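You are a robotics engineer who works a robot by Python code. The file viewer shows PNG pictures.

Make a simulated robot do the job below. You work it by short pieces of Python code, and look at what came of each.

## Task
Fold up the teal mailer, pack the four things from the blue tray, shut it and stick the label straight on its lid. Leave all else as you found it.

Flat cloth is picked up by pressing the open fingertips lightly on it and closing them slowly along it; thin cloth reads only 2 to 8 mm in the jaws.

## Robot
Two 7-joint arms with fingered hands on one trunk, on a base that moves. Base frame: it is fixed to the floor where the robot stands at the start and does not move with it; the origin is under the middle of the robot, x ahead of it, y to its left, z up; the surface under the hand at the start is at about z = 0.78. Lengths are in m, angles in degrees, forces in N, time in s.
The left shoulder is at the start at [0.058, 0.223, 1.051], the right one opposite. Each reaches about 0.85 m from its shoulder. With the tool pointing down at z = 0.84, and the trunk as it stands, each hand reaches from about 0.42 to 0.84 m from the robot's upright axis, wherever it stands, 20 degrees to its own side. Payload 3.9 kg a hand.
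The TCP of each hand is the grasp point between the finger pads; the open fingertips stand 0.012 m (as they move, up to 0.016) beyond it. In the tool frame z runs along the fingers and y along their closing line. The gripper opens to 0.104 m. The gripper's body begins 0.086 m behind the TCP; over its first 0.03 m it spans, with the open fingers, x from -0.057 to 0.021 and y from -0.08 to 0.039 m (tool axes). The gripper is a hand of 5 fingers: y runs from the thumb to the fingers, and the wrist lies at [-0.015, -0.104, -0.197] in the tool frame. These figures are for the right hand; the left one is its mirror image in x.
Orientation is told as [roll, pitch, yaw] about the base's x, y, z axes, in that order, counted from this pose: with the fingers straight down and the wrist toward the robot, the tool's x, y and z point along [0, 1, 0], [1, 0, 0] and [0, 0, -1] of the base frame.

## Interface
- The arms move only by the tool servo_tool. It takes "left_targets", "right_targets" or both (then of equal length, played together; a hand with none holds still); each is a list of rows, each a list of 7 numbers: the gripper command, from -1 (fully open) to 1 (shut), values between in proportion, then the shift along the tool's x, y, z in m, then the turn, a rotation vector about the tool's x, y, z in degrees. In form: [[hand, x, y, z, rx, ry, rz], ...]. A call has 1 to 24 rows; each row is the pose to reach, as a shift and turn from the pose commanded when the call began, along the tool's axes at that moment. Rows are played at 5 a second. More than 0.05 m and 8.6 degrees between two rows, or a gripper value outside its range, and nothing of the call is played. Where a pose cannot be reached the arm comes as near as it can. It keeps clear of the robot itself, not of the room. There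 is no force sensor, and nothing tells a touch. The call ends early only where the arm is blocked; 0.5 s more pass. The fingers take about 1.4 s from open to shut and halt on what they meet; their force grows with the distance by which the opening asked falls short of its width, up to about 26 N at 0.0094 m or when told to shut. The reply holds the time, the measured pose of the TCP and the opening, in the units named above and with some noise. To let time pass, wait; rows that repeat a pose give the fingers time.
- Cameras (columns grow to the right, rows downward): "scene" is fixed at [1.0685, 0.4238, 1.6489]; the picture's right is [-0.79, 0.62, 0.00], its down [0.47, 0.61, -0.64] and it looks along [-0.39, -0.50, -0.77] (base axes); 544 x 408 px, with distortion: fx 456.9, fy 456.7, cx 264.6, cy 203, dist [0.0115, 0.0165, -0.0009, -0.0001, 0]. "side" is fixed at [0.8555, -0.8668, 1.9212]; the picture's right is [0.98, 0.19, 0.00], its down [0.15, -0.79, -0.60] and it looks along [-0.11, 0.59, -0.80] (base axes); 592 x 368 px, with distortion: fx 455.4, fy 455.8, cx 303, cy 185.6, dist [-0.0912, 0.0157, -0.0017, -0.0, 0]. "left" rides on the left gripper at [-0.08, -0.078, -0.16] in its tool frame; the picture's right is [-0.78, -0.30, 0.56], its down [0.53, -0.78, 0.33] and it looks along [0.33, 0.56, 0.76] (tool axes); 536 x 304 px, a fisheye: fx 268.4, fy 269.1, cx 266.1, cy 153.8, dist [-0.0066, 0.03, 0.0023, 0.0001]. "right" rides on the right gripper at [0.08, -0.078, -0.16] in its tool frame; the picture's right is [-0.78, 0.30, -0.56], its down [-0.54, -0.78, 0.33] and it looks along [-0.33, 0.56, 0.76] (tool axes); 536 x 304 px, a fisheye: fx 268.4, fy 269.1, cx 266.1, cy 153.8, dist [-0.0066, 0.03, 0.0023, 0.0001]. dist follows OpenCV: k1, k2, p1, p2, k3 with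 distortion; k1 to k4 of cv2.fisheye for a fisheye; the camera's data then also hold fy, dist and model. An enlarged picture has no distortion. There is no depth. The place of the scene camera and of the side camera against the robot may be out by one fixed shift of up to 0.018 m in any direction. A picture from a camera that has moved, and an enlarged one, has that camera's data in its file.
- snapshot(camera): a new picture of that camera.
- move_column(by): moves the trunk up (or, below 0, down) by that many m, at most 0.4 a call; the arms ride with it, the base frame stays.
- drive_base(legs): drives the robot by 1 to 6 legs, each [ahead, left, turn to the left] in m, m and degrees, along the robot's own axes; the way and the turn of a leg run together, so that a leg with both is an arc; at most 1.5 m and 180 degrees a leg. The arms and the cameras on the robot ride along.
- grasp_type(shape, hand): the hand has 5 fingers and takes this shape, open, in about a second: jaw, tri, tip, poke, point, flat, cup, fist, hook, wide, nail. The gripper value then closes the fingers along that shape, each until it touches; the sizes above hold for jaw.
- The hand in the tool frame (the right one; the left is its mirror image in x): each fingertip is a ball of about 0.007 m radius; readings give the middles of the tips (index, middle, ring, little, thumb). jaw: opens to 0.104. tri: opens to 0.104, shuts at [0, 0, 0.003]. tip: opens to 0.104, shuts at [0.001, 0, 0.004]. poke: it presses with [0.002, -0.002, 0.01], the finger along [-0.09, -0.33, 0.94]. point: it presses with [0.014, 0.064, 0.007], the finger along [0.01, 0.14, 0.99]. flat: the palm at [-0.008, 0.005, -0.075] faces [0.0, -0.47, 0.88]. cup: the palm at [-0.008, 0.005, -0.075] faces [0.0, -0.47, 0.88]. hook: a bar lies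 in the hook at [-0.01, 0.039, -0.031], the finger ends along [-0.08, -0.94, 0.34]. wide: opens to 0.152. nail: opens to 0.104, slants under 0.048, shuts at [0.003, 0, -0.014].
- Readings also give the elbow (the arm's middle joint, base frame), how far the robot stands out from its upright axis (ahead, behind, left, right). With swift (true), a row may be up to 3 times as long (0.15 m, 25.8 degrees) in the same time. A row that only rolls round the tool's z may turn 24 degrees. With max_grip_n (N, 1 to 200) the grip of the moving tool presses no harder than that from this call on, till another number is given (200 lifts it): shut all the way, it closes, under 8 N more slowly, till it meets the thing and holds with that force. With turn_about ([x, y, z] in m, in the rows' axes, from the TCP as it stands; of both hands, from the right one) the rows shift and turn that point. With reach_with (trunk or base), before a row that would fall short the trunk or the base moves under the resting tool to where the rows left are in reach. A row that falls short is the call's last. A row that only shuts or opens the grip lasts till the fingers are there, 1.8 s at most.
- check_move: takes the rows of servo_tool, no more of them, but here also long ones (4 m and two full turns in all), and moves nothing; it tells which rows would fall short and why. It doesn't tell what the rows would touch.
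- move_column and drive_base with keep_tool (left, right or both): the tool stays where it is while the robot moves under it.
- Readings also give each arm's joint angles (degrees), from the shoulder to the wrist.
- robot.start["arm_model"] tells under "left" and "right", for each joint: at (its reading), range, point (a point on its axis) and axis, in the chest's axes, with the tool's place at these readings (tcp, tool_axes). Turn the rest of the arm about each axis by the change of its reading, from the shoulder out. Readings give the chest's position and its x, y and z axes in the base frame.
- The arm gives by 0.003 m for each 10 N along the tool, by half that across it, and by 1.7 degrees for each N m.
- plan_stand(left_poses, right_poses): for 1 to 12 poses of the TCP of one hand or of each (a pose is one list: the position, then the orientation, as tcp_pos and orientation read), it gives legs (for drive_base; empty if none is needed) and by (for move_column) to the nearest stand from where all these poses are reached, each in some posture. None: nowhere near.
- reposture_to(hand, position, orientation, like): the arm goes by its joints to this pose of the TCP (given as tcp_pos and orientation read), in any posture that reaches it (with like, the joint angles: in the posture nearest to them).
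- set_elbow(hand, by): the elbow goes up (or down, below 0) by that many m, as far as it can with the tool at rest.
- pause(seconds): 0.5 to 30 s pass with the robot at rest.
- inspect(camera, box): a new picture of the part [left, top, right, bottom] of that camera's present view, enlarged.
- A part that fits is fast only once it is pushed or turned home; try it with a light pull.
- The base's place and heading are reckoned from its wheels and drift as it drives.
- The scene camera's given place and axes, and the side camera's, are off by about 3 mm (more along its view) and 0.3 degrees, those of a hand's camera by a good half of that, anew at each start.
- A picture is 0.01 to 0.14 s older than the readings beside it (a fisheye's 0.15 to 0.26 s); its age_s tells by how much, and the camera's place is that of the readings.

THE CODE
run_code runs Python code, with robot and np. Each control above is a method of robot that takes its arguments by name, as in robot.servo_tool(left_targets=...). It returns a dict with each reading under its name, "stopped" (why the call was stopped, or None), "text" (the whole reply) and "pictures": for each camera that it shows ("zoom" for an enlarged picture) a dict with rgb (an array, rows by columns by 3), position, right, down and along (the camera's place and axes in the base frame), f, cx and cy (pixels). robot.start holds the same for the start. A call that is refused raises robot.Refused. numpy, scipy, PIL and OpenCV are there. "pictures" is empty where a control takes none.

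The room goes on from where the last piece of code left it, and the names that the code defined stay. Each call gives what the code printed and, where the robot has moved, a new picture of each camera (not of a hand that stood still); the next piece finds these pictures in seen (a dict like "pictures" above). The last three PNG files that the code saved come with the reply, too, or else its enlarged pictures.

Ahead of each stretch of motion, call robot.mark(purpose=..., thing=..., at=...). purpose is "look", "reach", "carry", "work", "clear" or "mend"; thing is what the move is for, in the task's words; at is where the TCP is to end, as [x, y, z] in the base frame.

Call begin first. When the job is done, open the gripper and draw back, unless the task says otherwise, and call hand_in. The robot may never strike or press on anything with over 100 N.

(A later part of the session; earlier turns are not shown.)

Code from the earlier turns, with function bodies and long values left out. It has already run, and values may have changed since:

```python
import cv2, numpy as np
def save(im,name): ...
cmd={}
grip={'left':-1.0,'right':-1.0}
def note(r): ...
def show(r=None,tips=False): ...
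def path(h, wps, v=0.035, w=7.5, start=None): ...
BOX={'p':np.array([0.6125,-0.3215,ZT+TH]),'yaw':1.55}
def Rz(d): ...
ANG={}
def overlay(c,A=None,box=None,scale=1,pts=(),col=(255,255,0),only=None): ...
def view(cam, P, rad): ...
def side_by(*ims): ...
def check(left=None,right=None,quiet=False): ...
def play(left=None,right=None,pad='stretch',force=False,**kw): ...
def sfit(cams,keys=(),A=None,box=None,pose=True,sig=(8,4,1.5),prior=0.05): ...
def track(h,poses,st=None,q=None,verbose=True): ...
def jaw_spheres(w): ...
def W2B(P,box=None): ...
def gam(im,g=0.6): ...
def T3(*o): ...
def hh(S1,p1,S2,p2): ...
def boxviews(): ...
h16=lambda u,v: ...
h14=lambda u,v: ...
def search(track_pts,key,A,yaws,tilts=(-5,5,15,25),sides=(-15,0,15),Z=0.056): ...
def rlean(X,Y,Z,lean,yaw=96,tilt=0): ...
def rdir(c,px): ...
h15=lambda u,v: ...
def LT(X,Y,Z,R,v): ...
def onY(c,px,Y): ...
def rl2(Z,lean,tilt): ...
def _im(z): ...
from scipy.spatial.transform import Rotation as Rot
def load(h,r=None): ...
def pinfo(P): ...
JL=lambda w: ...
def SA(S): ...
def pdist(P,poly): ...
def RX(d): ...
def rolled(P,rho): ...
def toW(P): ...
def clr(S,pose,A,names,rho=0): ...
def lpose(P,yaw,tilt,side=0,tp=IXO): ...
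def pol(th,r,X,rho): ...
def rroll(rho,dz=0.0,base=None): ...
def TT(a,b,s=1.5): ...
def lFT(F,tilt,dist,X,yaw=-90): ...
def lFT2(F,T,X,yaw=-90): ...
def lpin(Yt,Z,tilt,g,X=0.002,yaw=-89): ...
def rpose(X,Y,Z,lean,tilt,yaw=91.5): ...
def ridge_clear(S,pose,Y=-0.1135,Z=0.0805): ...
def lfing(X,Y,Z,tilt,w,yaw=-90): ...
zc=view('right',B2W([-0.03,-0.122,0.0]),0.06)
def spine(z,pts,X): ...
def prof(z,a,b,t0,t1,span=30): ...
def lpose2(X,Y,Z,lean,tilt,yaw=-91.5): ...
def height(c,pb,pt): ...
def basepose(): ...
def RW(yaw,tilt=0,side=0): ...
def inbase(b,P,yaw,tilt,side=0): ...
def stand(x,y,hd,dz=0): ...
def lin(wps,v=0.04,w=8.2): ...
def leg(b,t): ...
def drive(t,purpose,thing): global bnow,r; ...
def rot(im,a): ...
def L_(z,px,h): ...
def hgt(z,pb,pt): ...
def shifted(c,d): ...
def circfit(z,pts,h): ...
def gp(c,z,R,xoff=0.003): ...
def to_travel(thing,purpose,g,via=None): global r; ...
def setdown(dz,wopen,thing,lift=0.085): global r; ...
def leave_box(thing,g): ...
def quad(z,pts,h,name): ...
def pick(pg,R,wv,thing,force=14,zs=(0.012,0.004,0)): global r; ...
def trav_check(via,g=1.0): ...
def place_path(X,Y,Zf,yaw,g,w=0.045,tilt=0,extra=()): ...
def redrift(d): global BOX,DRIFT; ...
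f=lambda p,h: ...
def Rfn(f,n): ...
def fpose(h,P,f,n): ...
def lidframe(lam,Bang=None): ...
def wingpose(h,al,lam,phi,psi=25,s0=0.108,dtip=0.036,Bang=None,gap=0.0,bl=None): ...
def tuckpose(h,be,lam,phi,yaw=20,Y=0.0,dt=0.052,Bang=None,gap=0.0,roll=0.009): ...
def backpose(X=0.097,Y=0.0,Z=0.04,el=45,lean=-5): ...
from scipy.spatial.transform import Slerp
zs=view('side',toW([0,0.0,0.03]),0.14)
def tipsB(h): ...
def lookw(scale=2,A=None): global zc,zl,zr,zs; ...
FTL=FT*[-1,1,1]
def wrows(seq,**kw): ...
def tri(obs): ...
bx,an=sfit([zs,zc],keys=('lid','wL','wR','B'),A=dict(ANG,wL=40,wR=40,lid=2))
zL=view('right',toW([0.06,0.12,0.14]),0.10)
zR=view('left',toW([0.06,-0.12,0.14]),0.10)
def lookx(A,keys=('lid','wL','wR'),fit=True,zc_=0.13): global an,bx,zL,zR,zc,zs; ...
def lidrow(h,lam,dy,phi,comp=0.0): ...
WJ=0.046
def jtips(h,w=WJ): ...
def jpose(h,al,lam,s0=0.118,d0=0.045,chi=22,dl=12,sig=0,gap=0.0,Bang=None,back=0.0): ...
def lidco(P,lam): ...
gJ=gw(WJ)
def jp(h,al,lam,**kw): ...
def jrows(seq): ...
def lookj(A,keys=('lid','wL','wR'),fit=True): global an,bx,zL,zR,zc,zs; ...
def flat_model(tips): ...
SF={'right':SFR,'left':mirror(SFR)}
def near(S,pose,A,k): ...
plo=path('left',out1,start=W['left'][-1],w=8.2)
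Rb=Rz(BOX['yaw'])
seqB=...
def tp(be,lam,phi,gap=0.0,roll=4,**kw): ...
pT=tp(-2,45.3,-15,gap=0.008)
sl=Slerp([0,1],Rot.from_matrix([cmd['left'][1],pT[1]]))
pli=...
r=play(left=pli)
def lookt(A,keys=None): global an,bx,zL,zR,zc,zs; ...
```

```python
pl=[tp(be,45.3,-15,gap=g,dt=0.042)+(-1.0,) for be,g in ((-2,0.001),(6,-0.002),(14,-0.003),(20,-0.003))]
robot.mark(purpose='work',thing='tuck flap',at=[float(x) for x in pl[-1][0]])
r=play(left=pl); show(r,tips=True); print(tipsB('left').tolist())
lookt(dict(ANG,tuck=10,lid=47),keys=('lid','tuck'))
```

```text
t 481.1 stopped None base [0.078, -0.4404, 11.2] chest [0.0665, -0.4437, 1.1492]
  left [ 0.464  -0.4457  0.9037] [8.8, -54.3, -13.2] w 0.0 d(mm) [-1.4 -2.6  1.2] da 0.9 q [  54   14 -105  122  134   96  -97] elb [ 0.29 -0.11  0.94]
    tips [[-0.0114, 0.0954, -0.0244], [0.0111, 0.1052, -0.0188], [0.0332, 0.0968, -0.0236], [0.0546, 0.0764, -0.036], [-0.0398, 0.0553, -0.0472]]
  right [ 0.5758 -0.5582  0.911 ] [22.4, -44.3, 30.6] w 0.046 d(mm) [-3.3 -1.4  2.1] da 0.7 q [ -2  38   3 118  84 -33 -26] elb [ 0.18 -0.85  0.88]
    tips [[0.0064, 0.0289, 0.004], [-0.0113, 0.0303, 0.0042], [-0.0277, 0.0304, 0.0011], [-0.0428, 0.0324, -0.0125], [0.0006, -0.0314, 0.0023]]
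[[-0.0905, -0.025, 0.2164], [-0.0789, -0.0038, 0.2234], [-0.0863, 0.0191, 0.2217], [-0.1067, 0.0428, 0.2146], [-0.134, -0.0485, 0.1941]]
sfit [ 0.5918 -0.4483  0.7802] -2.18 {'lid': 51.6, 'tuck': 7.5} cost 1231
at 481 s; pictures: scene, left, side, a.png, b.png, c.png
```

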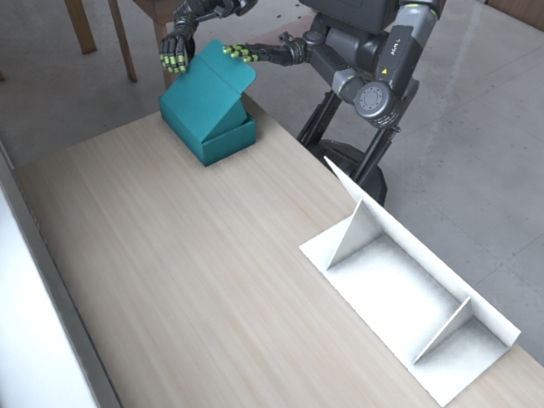

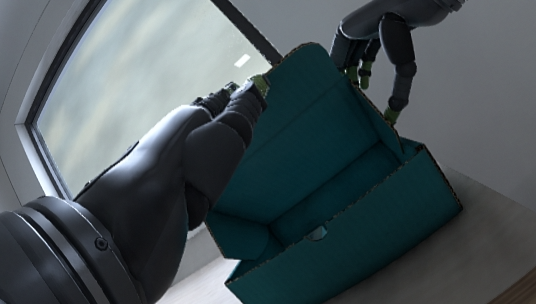

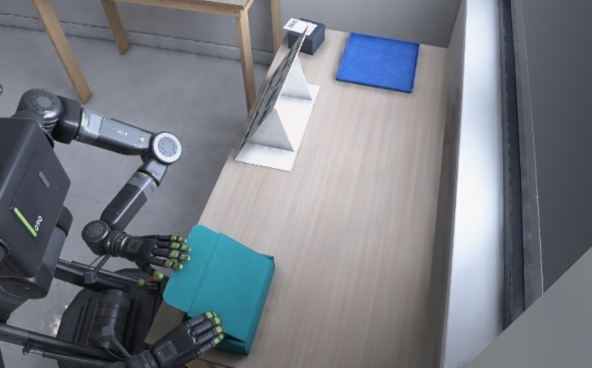

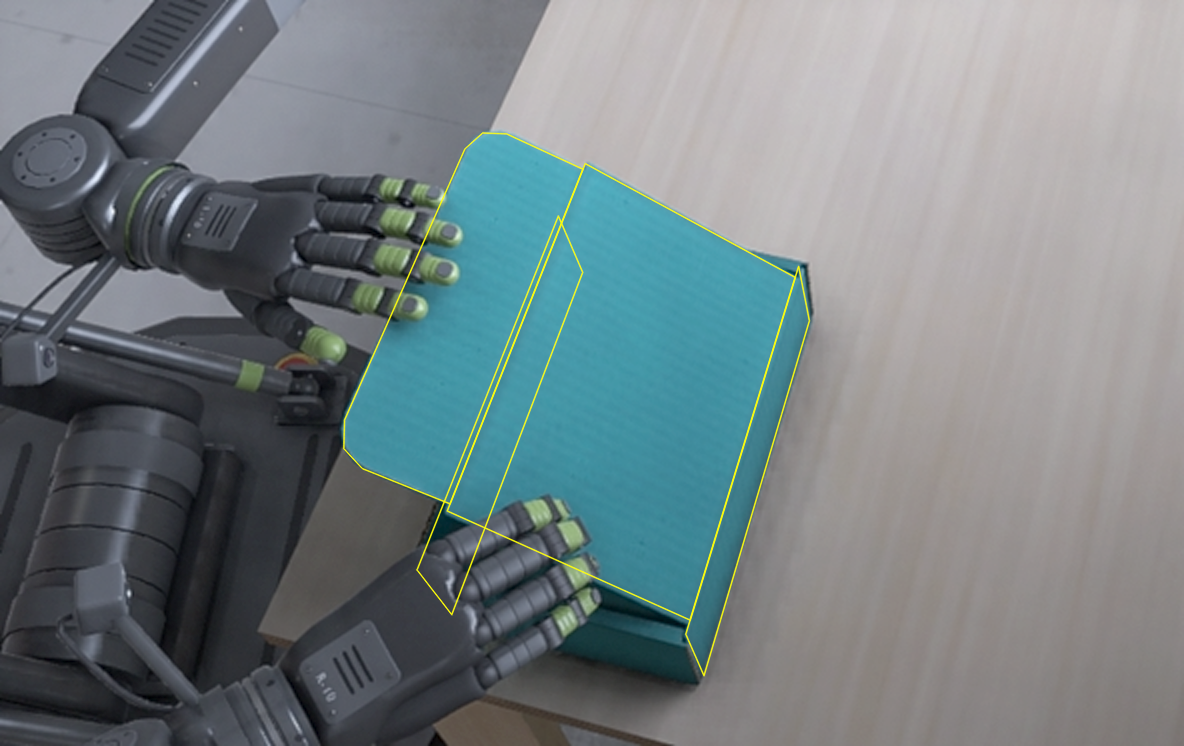

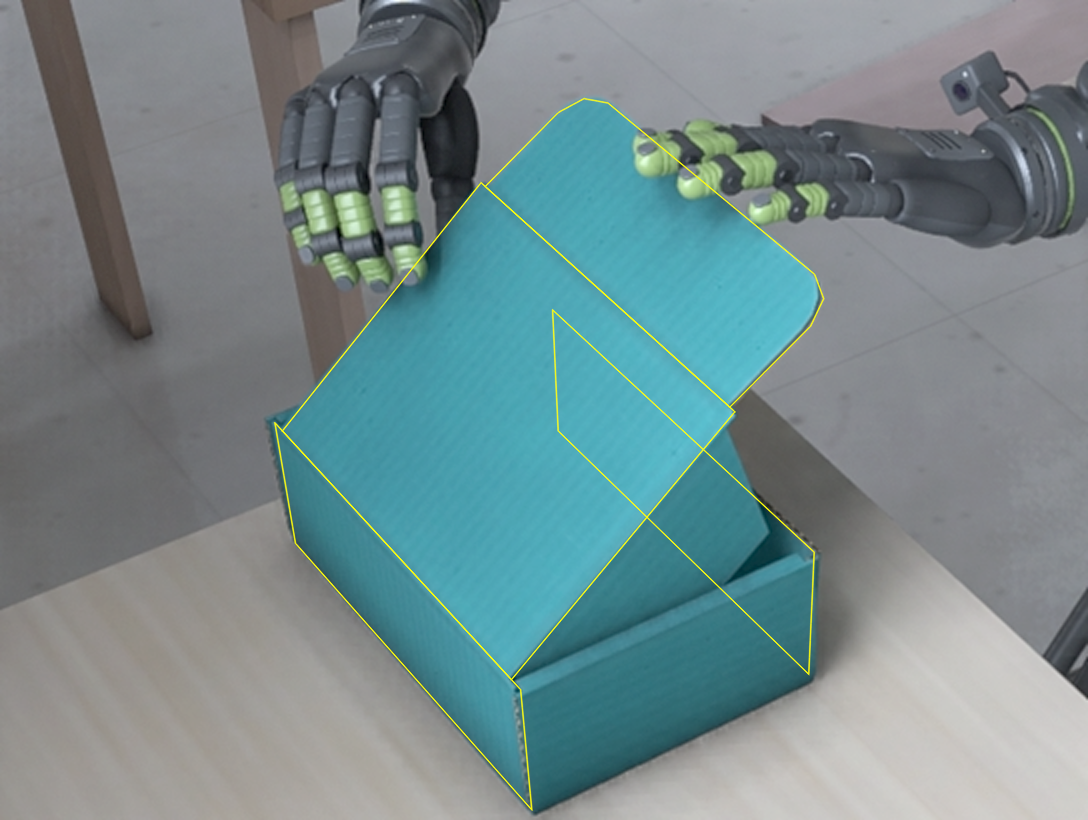

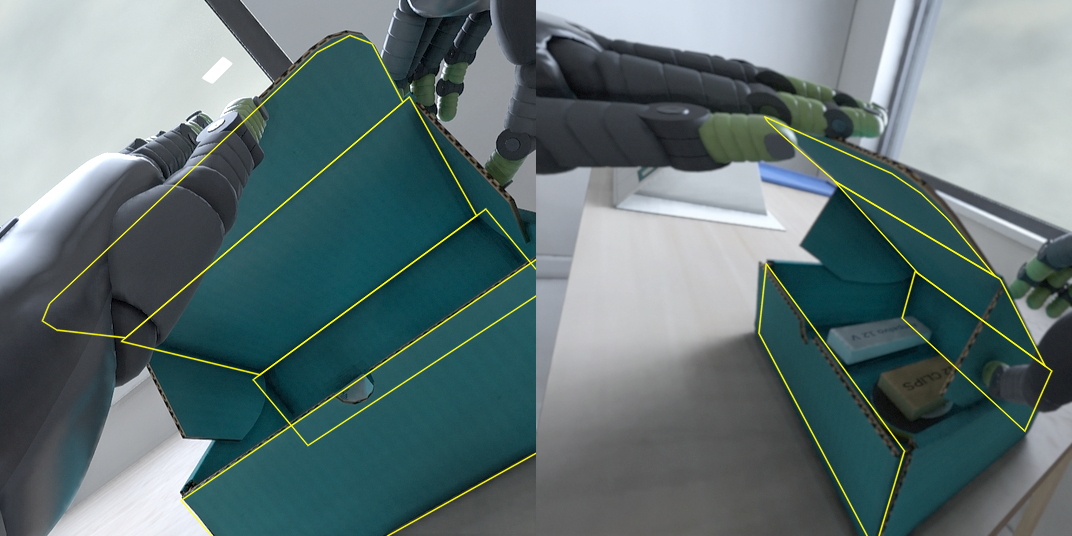

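```python
BOX['p']=bx['p'].copy(); BOX['yaw']=-2.3; ANG.update(lid=51.6,tuck=7.5); Rb=Rz(BOX['yaw'])
for lean in (-4,-8,-12):
    po=backpose(X=0.0875,Y=-0.008,Z=0.042,el=42,lean=lean); print(lean,clr(SF['right'],po,ANG,['B','lid','oR','wR']),near(SF['right'],po,ANG,'B')[:3])
pB=backpose(X=0.0885,Y=-0.008,Z=0.042,el=42,lean=-7)
p1,R1=cmd['right']; sl=Slerp([0,1],Rot.from_matrix([R1,pB[1]])); print(np.degrees(Rot.from_matrix(R1@pB[1].T).magnitude()),np.round(W2B(p1),3),np.round(W2B(pB[0]),3))
plo=path('right',[(p1+Rb@np.array([0.005,-0.018,0.008]),R1,gJ,0.02),(p1+Rb@np.array([0.04,-0.075,0.025]),sl(0.3).as_matrix(),-1.0,0.035),(p1+Rb@np.array([0.075,-0.085,0.025]),sl(0.55).as_matrix(),-1.0,0.035)],w=8.2)
print([min((v,k) for k,v in clr(jaw_spheres(w),q,ANG,['oR','F','wR','lid','tuck','B']).items()) for q,w in zip(plo,np.linspace(WJ,0.104,len(plo)))], clr(SF['right'],plo[-1],ANG,['lid','B','wR','oR']))
pli=path('right',[(pB[0]+Rb@np.array([0.022,-0.06,0.03]),sl(0.95).as_matrix(),-1.0,0.035),(pB[0]+Rb@np.array([0.010,-0.008,0.004]),pB[1],-1.0,0.03),(pB[0],pB[1],-1.0,0.02)],start=plo[-1],w=8.2)
print([min((v,k) for k,v in clr(SF['right'],q,ANG,['oR','wR','lid','B']).items()) for q in pli])
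track('right',[q[:2] for q in (plo+pli)[::2]+pli[-1:]]); print(check(right=plo+pli))
```

```text
-4 {'B': -7, 'lid': 4, 'oR': 4, 'wR': 5, 'tab': 24} [([-0.054, 0.073, -0.032], -7), ([-0.051, 0.058, -0.047], -3), ([-0.049, 0.043, -0.062], 0)]
-8 {'B': -4, 'lid': 7, 'oR': 8, 'wR': 10, 'tab': 24} [([-0.054, 0.073, -0.032], -4), ([-0.051, 0.058, -0.047], 0), ([-0.011, 0.104, -0.018], 1)]
-12 {'B': -2, 'lid': 10, 'oR': 14, 'wR': 17, 'tab': 24} [([-0.054, 0.073, -0.032], -2), ([-0.011, 0.104, -0.018], 1), ([-0.032, 0.098, -0.023], 1)]
89.48217295831765 [-0.008 -0.109  0.131] [ 0.017 -0.059  0.102]
[(7, 'wR'), (18, 'wR'), (35, 'lid'), (49, 'lid'), (63, 'lid'), (76, 'lid'), (81, 'lid'), (82, 'oR'), (82, 'oR')] {'lid': 119, 'B': 117, 'wR': 120, 'oR': 113, 'tab': 134}
[(93, 'oR'), (74, 'oR'), (56, 'oR'), (38, 'oR'), (21, 'oR'), (15, 'B'), (6, 'B'), (-4, 'B')]
  e 0.000 0.0 [ -2.  38.   4. 116.  86. -33. -27.] elb [ 0.18 -0.85  0.89] wr [ 0.45 -0.74  0.97] card 0.715
  e 0.000 0.0 [  1.  43.   5. 113.  89. -39. -21.] elb [ 0.2  -0.87  0.91] wr [ 0.47 -0.77  0.99] card 0.738
  e 0.000 0.0 [ 11.  50.   2. 105.  95. -51. -12.] elb [ 0.24 -0.89  0.94] wr [ 0.52 -0.8   1.03] card 0.756
  e 0.000 0.0 [ 26.  52.  -6.  92.  97. -65.  -6.] elb [ 0.29 -0.89  0.97] wr [ 0.57 -0.82  1.06] card 0.756
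  e 0.000 0.0 [ 43.  48. -16.  74.  96. -81.  -3.] elb [ 0.35 -0.86  0.99] wr [ 0.64 -0.82  1.07] card 0.756
  e 0.000 0.0 [ 51.  43. -23.  67.  95. -90.   5.] elb [ 0.38 -0.83  0.99] wr [ 0.67 -0.79  1.06] card 0.752
  e 0.000 0.0 [ 57.  36. -28.  57.  94. -99.  10.] elb [ 0.41 -0.79  1.  ] wr [ 0.7  -0.75  1.05] card 0.718
  e 0.000 0.0 [  59.   30.  -32.   50.   94. -101.   14.] elb [ 0.42 -0.76  1.  ] wr [ 0.72 -0.7   1.02] card 0.675
  e 0.000 0.0 [ 57.  27. -33.  53.  93. -99.  17.] elb [ 0.42 -0.74  0.98] wr [ 0.71 -0.67  1.  ] card 0.639
  e 0.000 0.0 [ 57.  27. -33.  53.  93. -99.  17.] elb [ 0.42 -0.74  0.98] wr [ 0.71 -0.67  1.  ] card 0.639
True
at 481 s; pictures: scene, side
```

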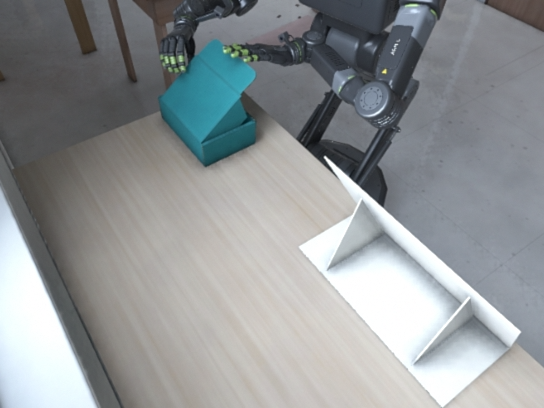

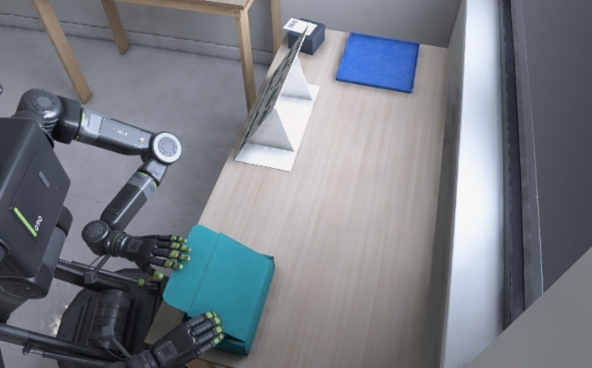

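```python
pB=backpose(X=0.0885,Y=0.016,Z=0.040,el=45,lean=-13); print(clr(SF['right'],pB,ANG,['B','lid','oR','wR']),near(SF['right'],pB,ANG,'B'))
print([np.round(W2B(pB[0]+pB[1]@np.array(t)),3).tolist() for t in [[0.0111,0.0978,-0.0257],[-0.0108,0.1045,-0.018],[-0.0316,0.0975,-0.023],[-0.054,0.0729,-0.0321]]])
sl=Slerp([0,1],Rot.from_matrix([R1,pB[1]]))
plo=path('right',[(p1+Rb@np.array([0.005,-0.018,0.008]),R1,gJ,0.02),(p1+Rb@np.array([0.03,-0.055,0.02]),sl(0.24).as_matrix(),-1.0,0.035),(p1+Rb@np.array([0.06,-0.05,0.025]),sl(0.55).as_matrix(),-1.0,0.035)],w=8.2)
print([min((v,k) for k,v in clr(jaw_spheres(w),q,ANG,['oR','F','wR','lid','tuck','B']).items()) for q,w in zip(plo,np.linspace(WJ,0.104,len(plo)))], clr(SF['right'],plo[-1],ANG,['lid','B','wR','oR']))
pli=path('right',[(pB[0]+Rb@np.array([0.02,-0.05,0.025]),sl(0.95).as_matrix(),-1.0,0.035),(pB[0]+Rb@np.array([0.010,-0.006,0.003]),pB[1],-1.0,0.03)],start=plo[-1],w=8.2)
cl=[min((v,k) for k,v in clr(SF['right'],q,ANG,['oR','wR','lid','B']).items()) for q in pli]; print(cl)
track('right',[q[:2] for q in (plo+pli)[::3]+pli[-1:]]); ok=check(right=plo+pli); print(ok)
assert ok and min(c[0] for c in cl)>4
robot.mark(purpose='reach',thing="mailer's back wall",at=[float(x) for x in pB[0]])
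r=play(right=plo)
r=note(robot.grasp_type(shape='flat',hand='right')); grip['right']=-1.0
r=play(right=pli); show(r,tips=True); print(tipsB('right').tolist())
lookt(ANG,keys=('lid','tuck'))
```

```text
{'B': 0, 'lid': 11, 'oR': 33, 'wR': 30, 'tab': 23} [([-0.054, 0.073, -0.032], 0), ([-0.011, 0.104, -0.018], 1), ([-0.032, 0.098, -0.023], 2), ([0.011, 0.098, -0.026], 6)]
[[0.092, 0.025, 0.062], [0.088, 0.016, 0.04], [0.09, -0.005, 0.031], [0.087, -0.039, 0.034]]
[(7, 'wR'), (18, 'wR'), (33, 'wR'), (46, 'lid'), (57, 'lid'), (60, 'lid'), (63, 'lid'), (62, 'oR'), (58, 'oR')] {'lid': 96, 'B': 95, 'wR': 97, 'oR': 91, 'tab': 131}
[(73, 'oR'), (56, 'oR'), (43, 'oR'), (36, 'B'), (26, 'B'), (18, 'B'), (10, 'B')]
  e 0.000 0.0 [ -2.  38.   4. 116.  86. -33. -27.] elb [ 0.18 -0.85  0.89] wr [ 0.45 -0.74  0.97] card 0.715
  e 0.000 0.0 [  7.  48.   2. 109.  90. -45. -13.] elb [ 0.23 -0.89  0.93] wr [ 0.5  -0.78  1.02] card 0.748
  e 0.000 0.0 [ 30.  50. -10.  94.  93. -68.  -1.] elb [ 0.3  -0.87  0.96] wr [ 0.58 -0.79  1.06] card 0.752
  e 0.000 0.0 [ 49.  42. -22.  73.  92. -88.   6.] elb [ 0.38 -0.83  0.99] wr [ 0.66 -0.76  1.07] card 0.728
  e 0.000 0.0 [  62.   30.  -31.   50.   90. -103.   10.] elb [ 0.43 -0.75  1.01] wr [ 0.73 -0.71  1.05] card 0.677
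  e 0.000 0.0 [  68.   18.  -35.   30.   88. -105.    9.] elb [ 0.45 -0.68  1.03] wr [ 0.75 -0.64  1.01] card 0.615
  e 0.000 0.0 [  68.   18.  -35.   30.   88. -105.    9.] elb [ 0.45 -0.68  1.03] wr [ 0.75 -0.64  1.01] card 0.615
True
t 486.5 stopped None base [0.078, -0.4404, 11.2] chest [0.0682, -0.4431, 1.1481]
  left [ 0.4667 -0.4449  0.9016] [8.9, -53.7, -13.3] w 0.0 d(mm) [ 1.3 -1.8 -0.9] da 1.2 q [  54   14 -105  122  134   96  -97] elb [ 0.3  -0.11  0.94]
    tips [[-0.012, 0.0983, -0.0263], [0.0111, 0.1052, -0.0188], [0.0332, 0.0968, -0.0236], [0.0553, 0.077, -0.0375], [-0.0398, 0.0553, -0.0472]]
  right [ 0.6214 -0.4923  0.8881] [65.8, 39.1, 53.3] w 0.0001 d(mm) [-4.2  0.1 -0.4] da 1.1 q [  67   20  -39   35   92 -105   11] elb [ 0.45 -0.69  1.02]
    tips [[0.0105, 0.0927, -0.0213], [-0.0113, 0.1063, -0.019], [-0.0317, 0.097, -0.024], [-0.0546, 0.0756, -0.0363], [0.0402, 0.0577, -0.0477]]
[[0.0911, 0.0164, 0.065], [0.0951, 0.01, 0.0403], [0.0956, -0.012, 0.0337], [0.0974, -0.0456, 0.0355], [0.0993, 0.0079, 0.1166]]
sfit [ 0.5917 -0.4484  0.7802] -2.24 {'lid': 51.1, 'tuck': 8.0} cost 1888
at 487 s; pictures: scene, right, side, a.png, b.png, c.png
```

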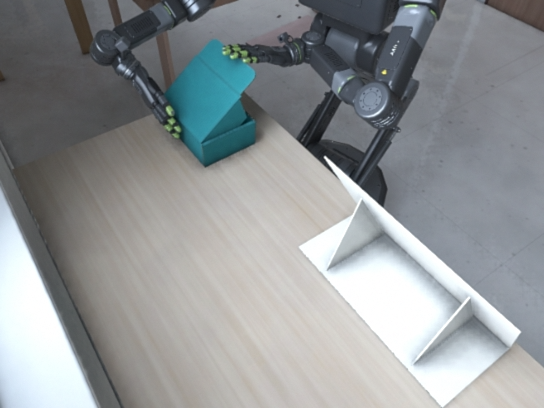

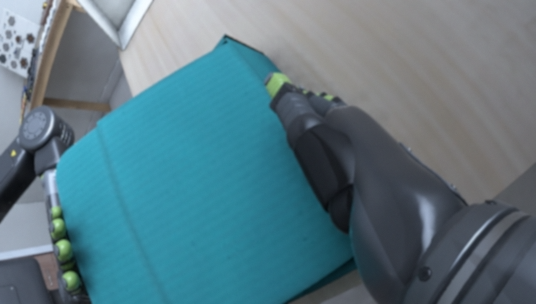

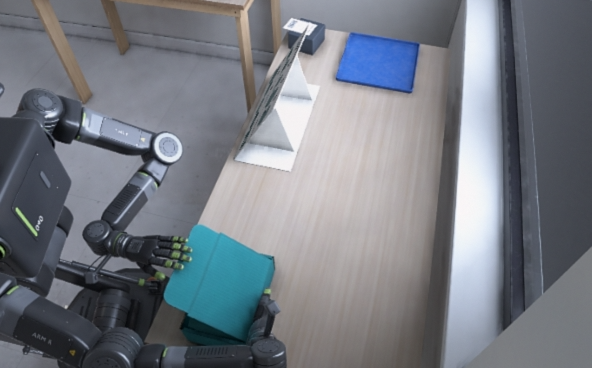

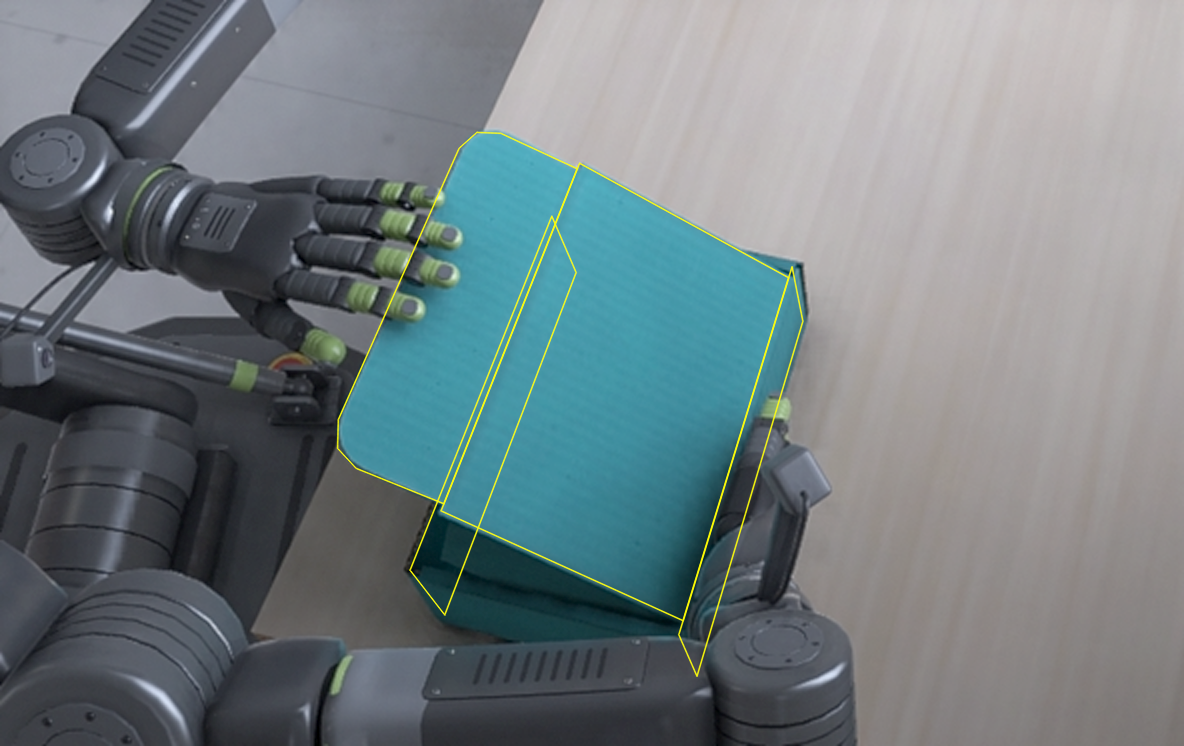

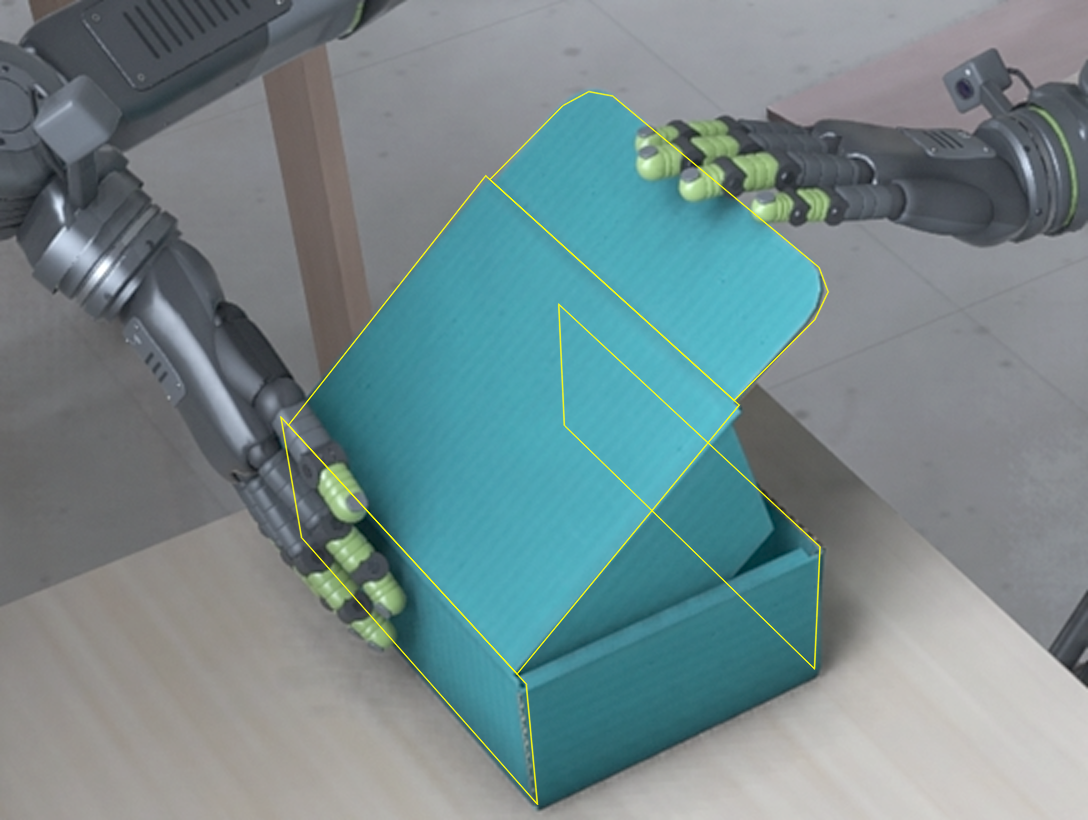

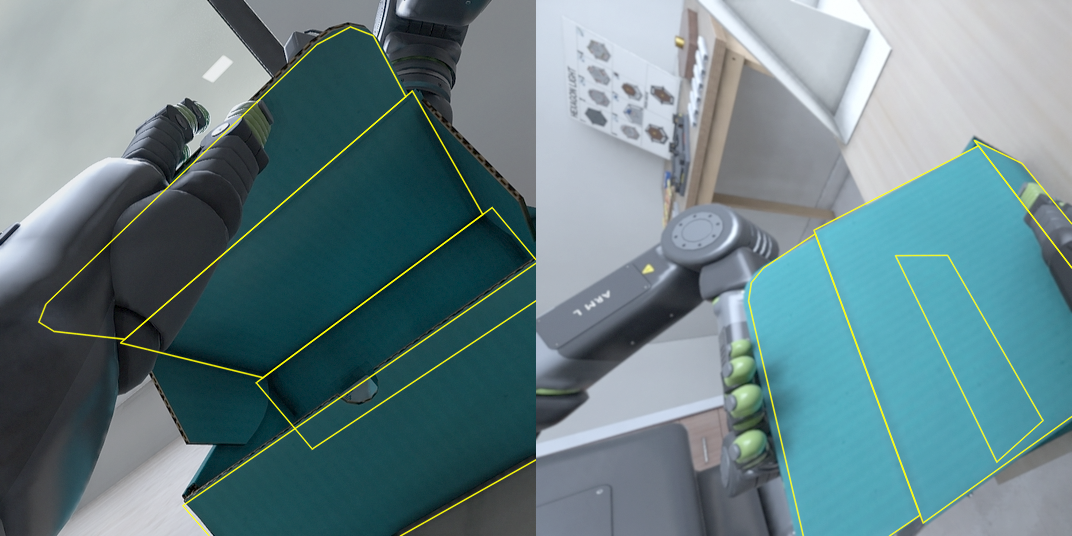

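```python
pl=[tp(be,lam,phi,gap=g,dt=0.038)+(-1.0,) for be,lam,phi,g in ((14,50,-18,0.0),(22,49,-22,-0.001),(32,48.5,-25,-0.002),(43,48.5,-25,-0.003))]
print([np.round(W2B(q[0]+q[1]@FTL),4).tolist() for q in pl],np.round(W2B(cmd['left'][0]+cmd['left'][1]@FTL),4),[clr(SF['left'],q,ANG,['F'])for q in pl])
p,R=cmd['right']; pr=[(p+Rb@np.array([-0.008,0.003,0]),R,-1.0)]*4
robot.mark(purpose='work',thing='tuck flap',at=[float(x) for x in pl[-1][0]])
r=play(pl,pr); show(r,tips=True); print(tipsB('left').tolist(),tipsB('right').tolist())
lookt(dict(ANG,tuck=35,lid=50),keys=('lid','tuck','B'))
```

```text
[[-0.0828, -0.0, 0.2183], [-0.085, 0.0, 0.2134], [-0.0871, 0.0, 0.2037], [-0.0871, -0.0, 0.1897]] [-0.0807 -0.0013  0.2212] [{'F': 112, 'tab': 92}, {'F': 104, 'tab': 69}, {'F': 94, 'tab': 46}, {'F': 82, 'tab': 32}]
t 487.8 stopped None base [0.078, -0.4404, 11.2] chest [0.0668, -0.4429, 1.1493]
  left [ 0.4744 -0.445   0.8655] [14.2, -64.3, -17.2] w 0.0 d(mm) [-2.  -2.2  1.1] da 1.4 q [  51   13 -111  109  118   94  -87] elb [ 0.28 -0.12  0.92]
    tips [[-0.0105, 0.0989, -0.028], [0.0114, 0.1065, -0.0198], [0.0332, 0.0968, -0.0236], [0.0554, 0.0758, -0.0374], [-0.0398, 0.0553, -0.0472]]
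  right [ 0.6135 -0.4899  0.888 ] [65.3, 39.0, 52.7] w 0.0001 d(mm) [-4.2 -0.8 -0.5] da 1.1 q [  65   21  -38   40   92 -104   14] elb [ 0.44 -0.71  1.01]
    tips [[0.0105, 0.0957, -0.0238], [-0.0109, 0.1067, -0.0205], [-0.0333, 0.0977, -0.0238], [-0.0546, 0.0756, -0.0363], [0.0402, 0.0577, -0.0477]]
[[-0.1019, -0.025, 0.1874], [-0.0904, -0.0042, 0.1935], [-0.0969, 0.0186, 0.189], [-0.1173, 0.0432, 0.1787], [-0.1389, -0.0487, 0.1527]] [[0.0873, 0.0192, 0.064], [0.0893, 0.0117, 0.041], [0.0884, -0.0111, 0.0324], [0.0899, -0.044, 0.0358], [0.0915, 0.0096, 0.1168]]
sfit [ 0.597  -0.448   0.7802] -2.36 {'lid': 61.7, 'tuck': 9.7, 'B': 92.1} cost 2187
at 488 s; pictures: scene, right, left, side, a.png, b.png, c.png
```

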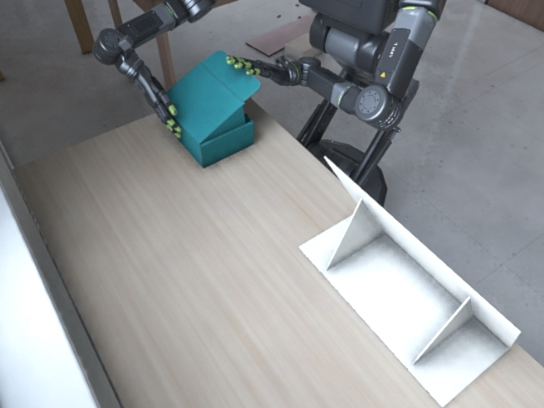

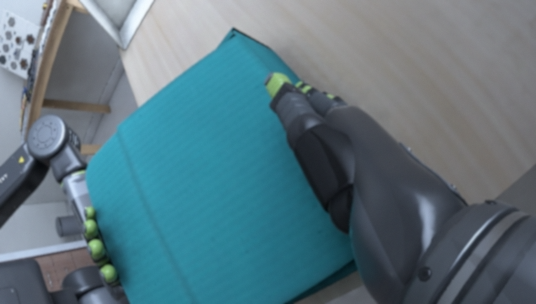

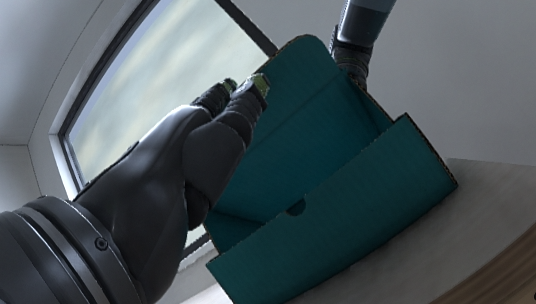

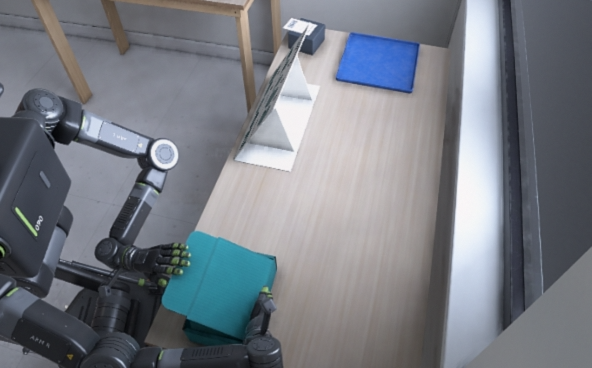

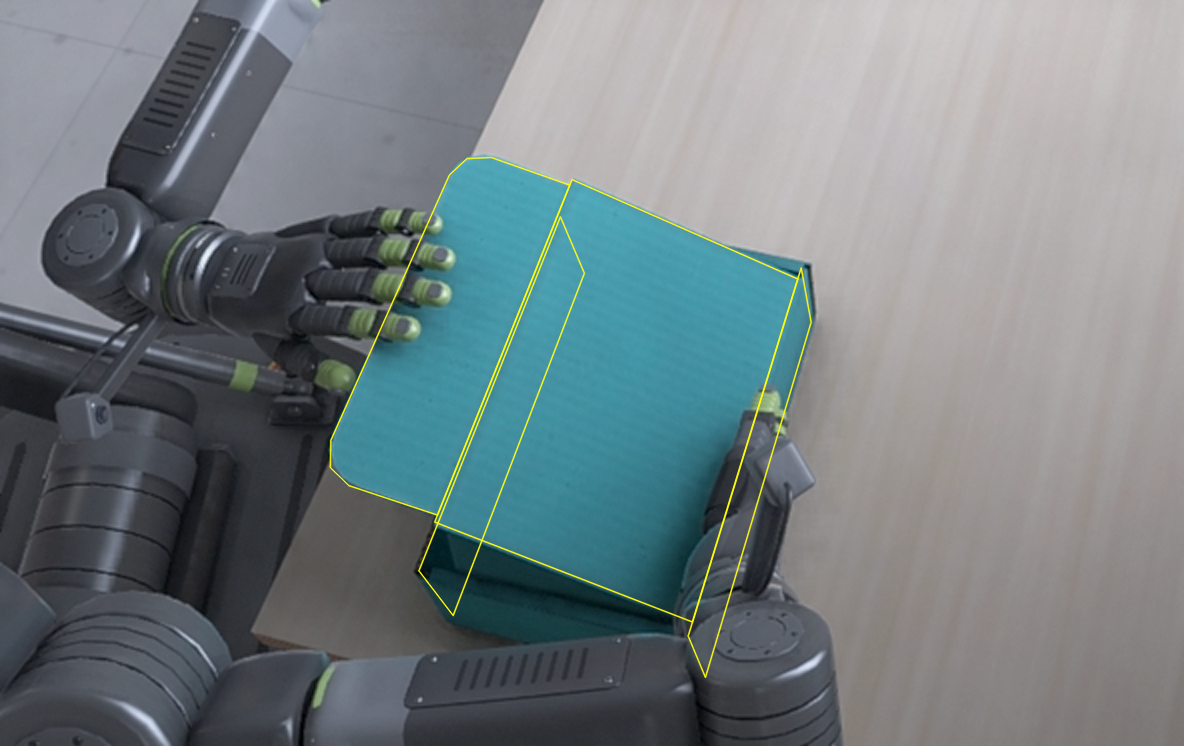

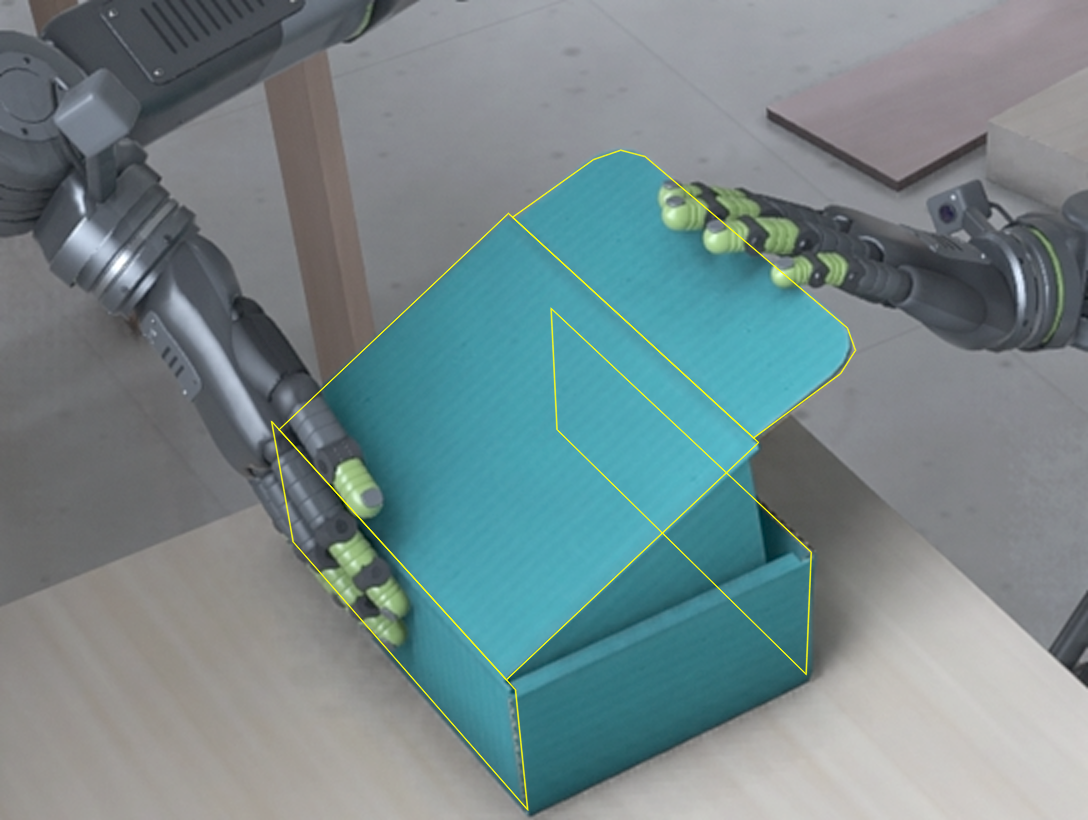

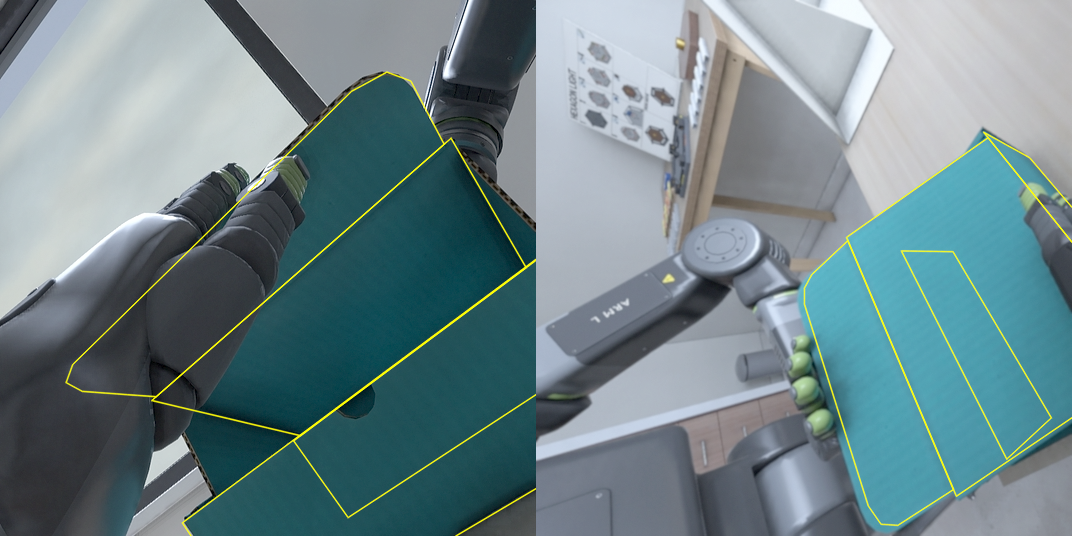

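```python
BOX['p']=bx['p'].copy(); BOX['yaw']=-2.35; ANG.update(lid=61.7,tuck=9.7,B=92.1); Rb=Rz(BOX['yaw'])
print(np.round(W2B(cmd['left'][0]+cmd['left'][1]@FTL),4),[np.round(W2B(q[0]+q[1]@FTL),4).tolist() for q in [tp(9.7,61.7,-25,dt=0.028)]])
pl=[tp(be,lam,phi,gap=g,dt=dt)+(-1.0,) for be,lam,phi,g,dt in ((8,58,-28,-0.001,0.031),(7,53.5,-32,-0.001,0.035))]
print([np.round(W2B(q[0]+q[1]@FTL),4).tolist() for q in pl])
robot.mark(purpose='mend',thing='tuck flap',at=[float(x) for x in pl[-1][0]])
r=play(left=pl); show(r,tips=True); print(tipsB('left').tolist(),tipsB('right').tolist())
lookt(dict(ANG,tuck=6,lid=55),keys=('lid','tuck','B'))
```

```text
[-0.0923 -0.0006  0.1897] [[-0.0953, 0.0, 0.1912]]
[[-0.092, -0.0, 0.2055], [-0.088, -0.0, 0.2217]]
t 489.1 stopped None base [0.0781, -0.4404, 11.2] chest [0.0698, -0.4427, 1.1484]
  left [ 0.4959 -0.4448  0.8928] [18.3, -70.3, -21.1] w 0.0959 d(mm) [ 2.4 -1.9 -1. ] da 1.2 q [  53   13 -110  107  115   93  -86] elb [ 0.29 -0.12  0.93]
    tips [[-0.0111, 0.095, -0.0233], [0.0109, 0.1058, -0.0184], [0.0332, 0.0968, -0.0236], [0.055, 0.0765, -0.0366], [-0.0398, 0.0553, -0.0472]]
  right [ 0.613  -0.4902  0.8876] [65.4, 39.0, 52.9] w 0.0001 d(mm) [-4.7 -1.1 -0.9] da 1.1 q [  65   21  -38   40   93 -104   14] elb [ 0.44 -0.71  1.01]
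    tips [[0.012, 0.0973, -0.0247], [-0.0109, 0.1061, -0.0189], [-0.0329, 0.0968, -0.0234], [-0.0546, 0.0756, -0.0363], [0.0402, 0.0577, -0.0477]]
[[-0.0933, -0.0243, 0.2106], [-0.0845, -0.0038, 0.2219], [-0.0916, 0.0194, 0.2179], [-0.1097, 0.0435, 0.2057], [-0.1295, -0.0479, 0.1774]] [[0.0829, 0.0205, 0.0639], [0.0817, 0.0112, 0.0405], [0.0818, -0.0118, 0.0326], [0.0842, -0.0445, 0.0353], [0.0857, 0.009, 0.1164]]
sfit [ 0.594  -0.4476  0.7802] -2.52 {'lid': 58.3, 'tuck': 3.9, 'B': 91.0} cost 2067
at 489 s; pictures: scene, right, left, side, a.png, b.png, c.png
```

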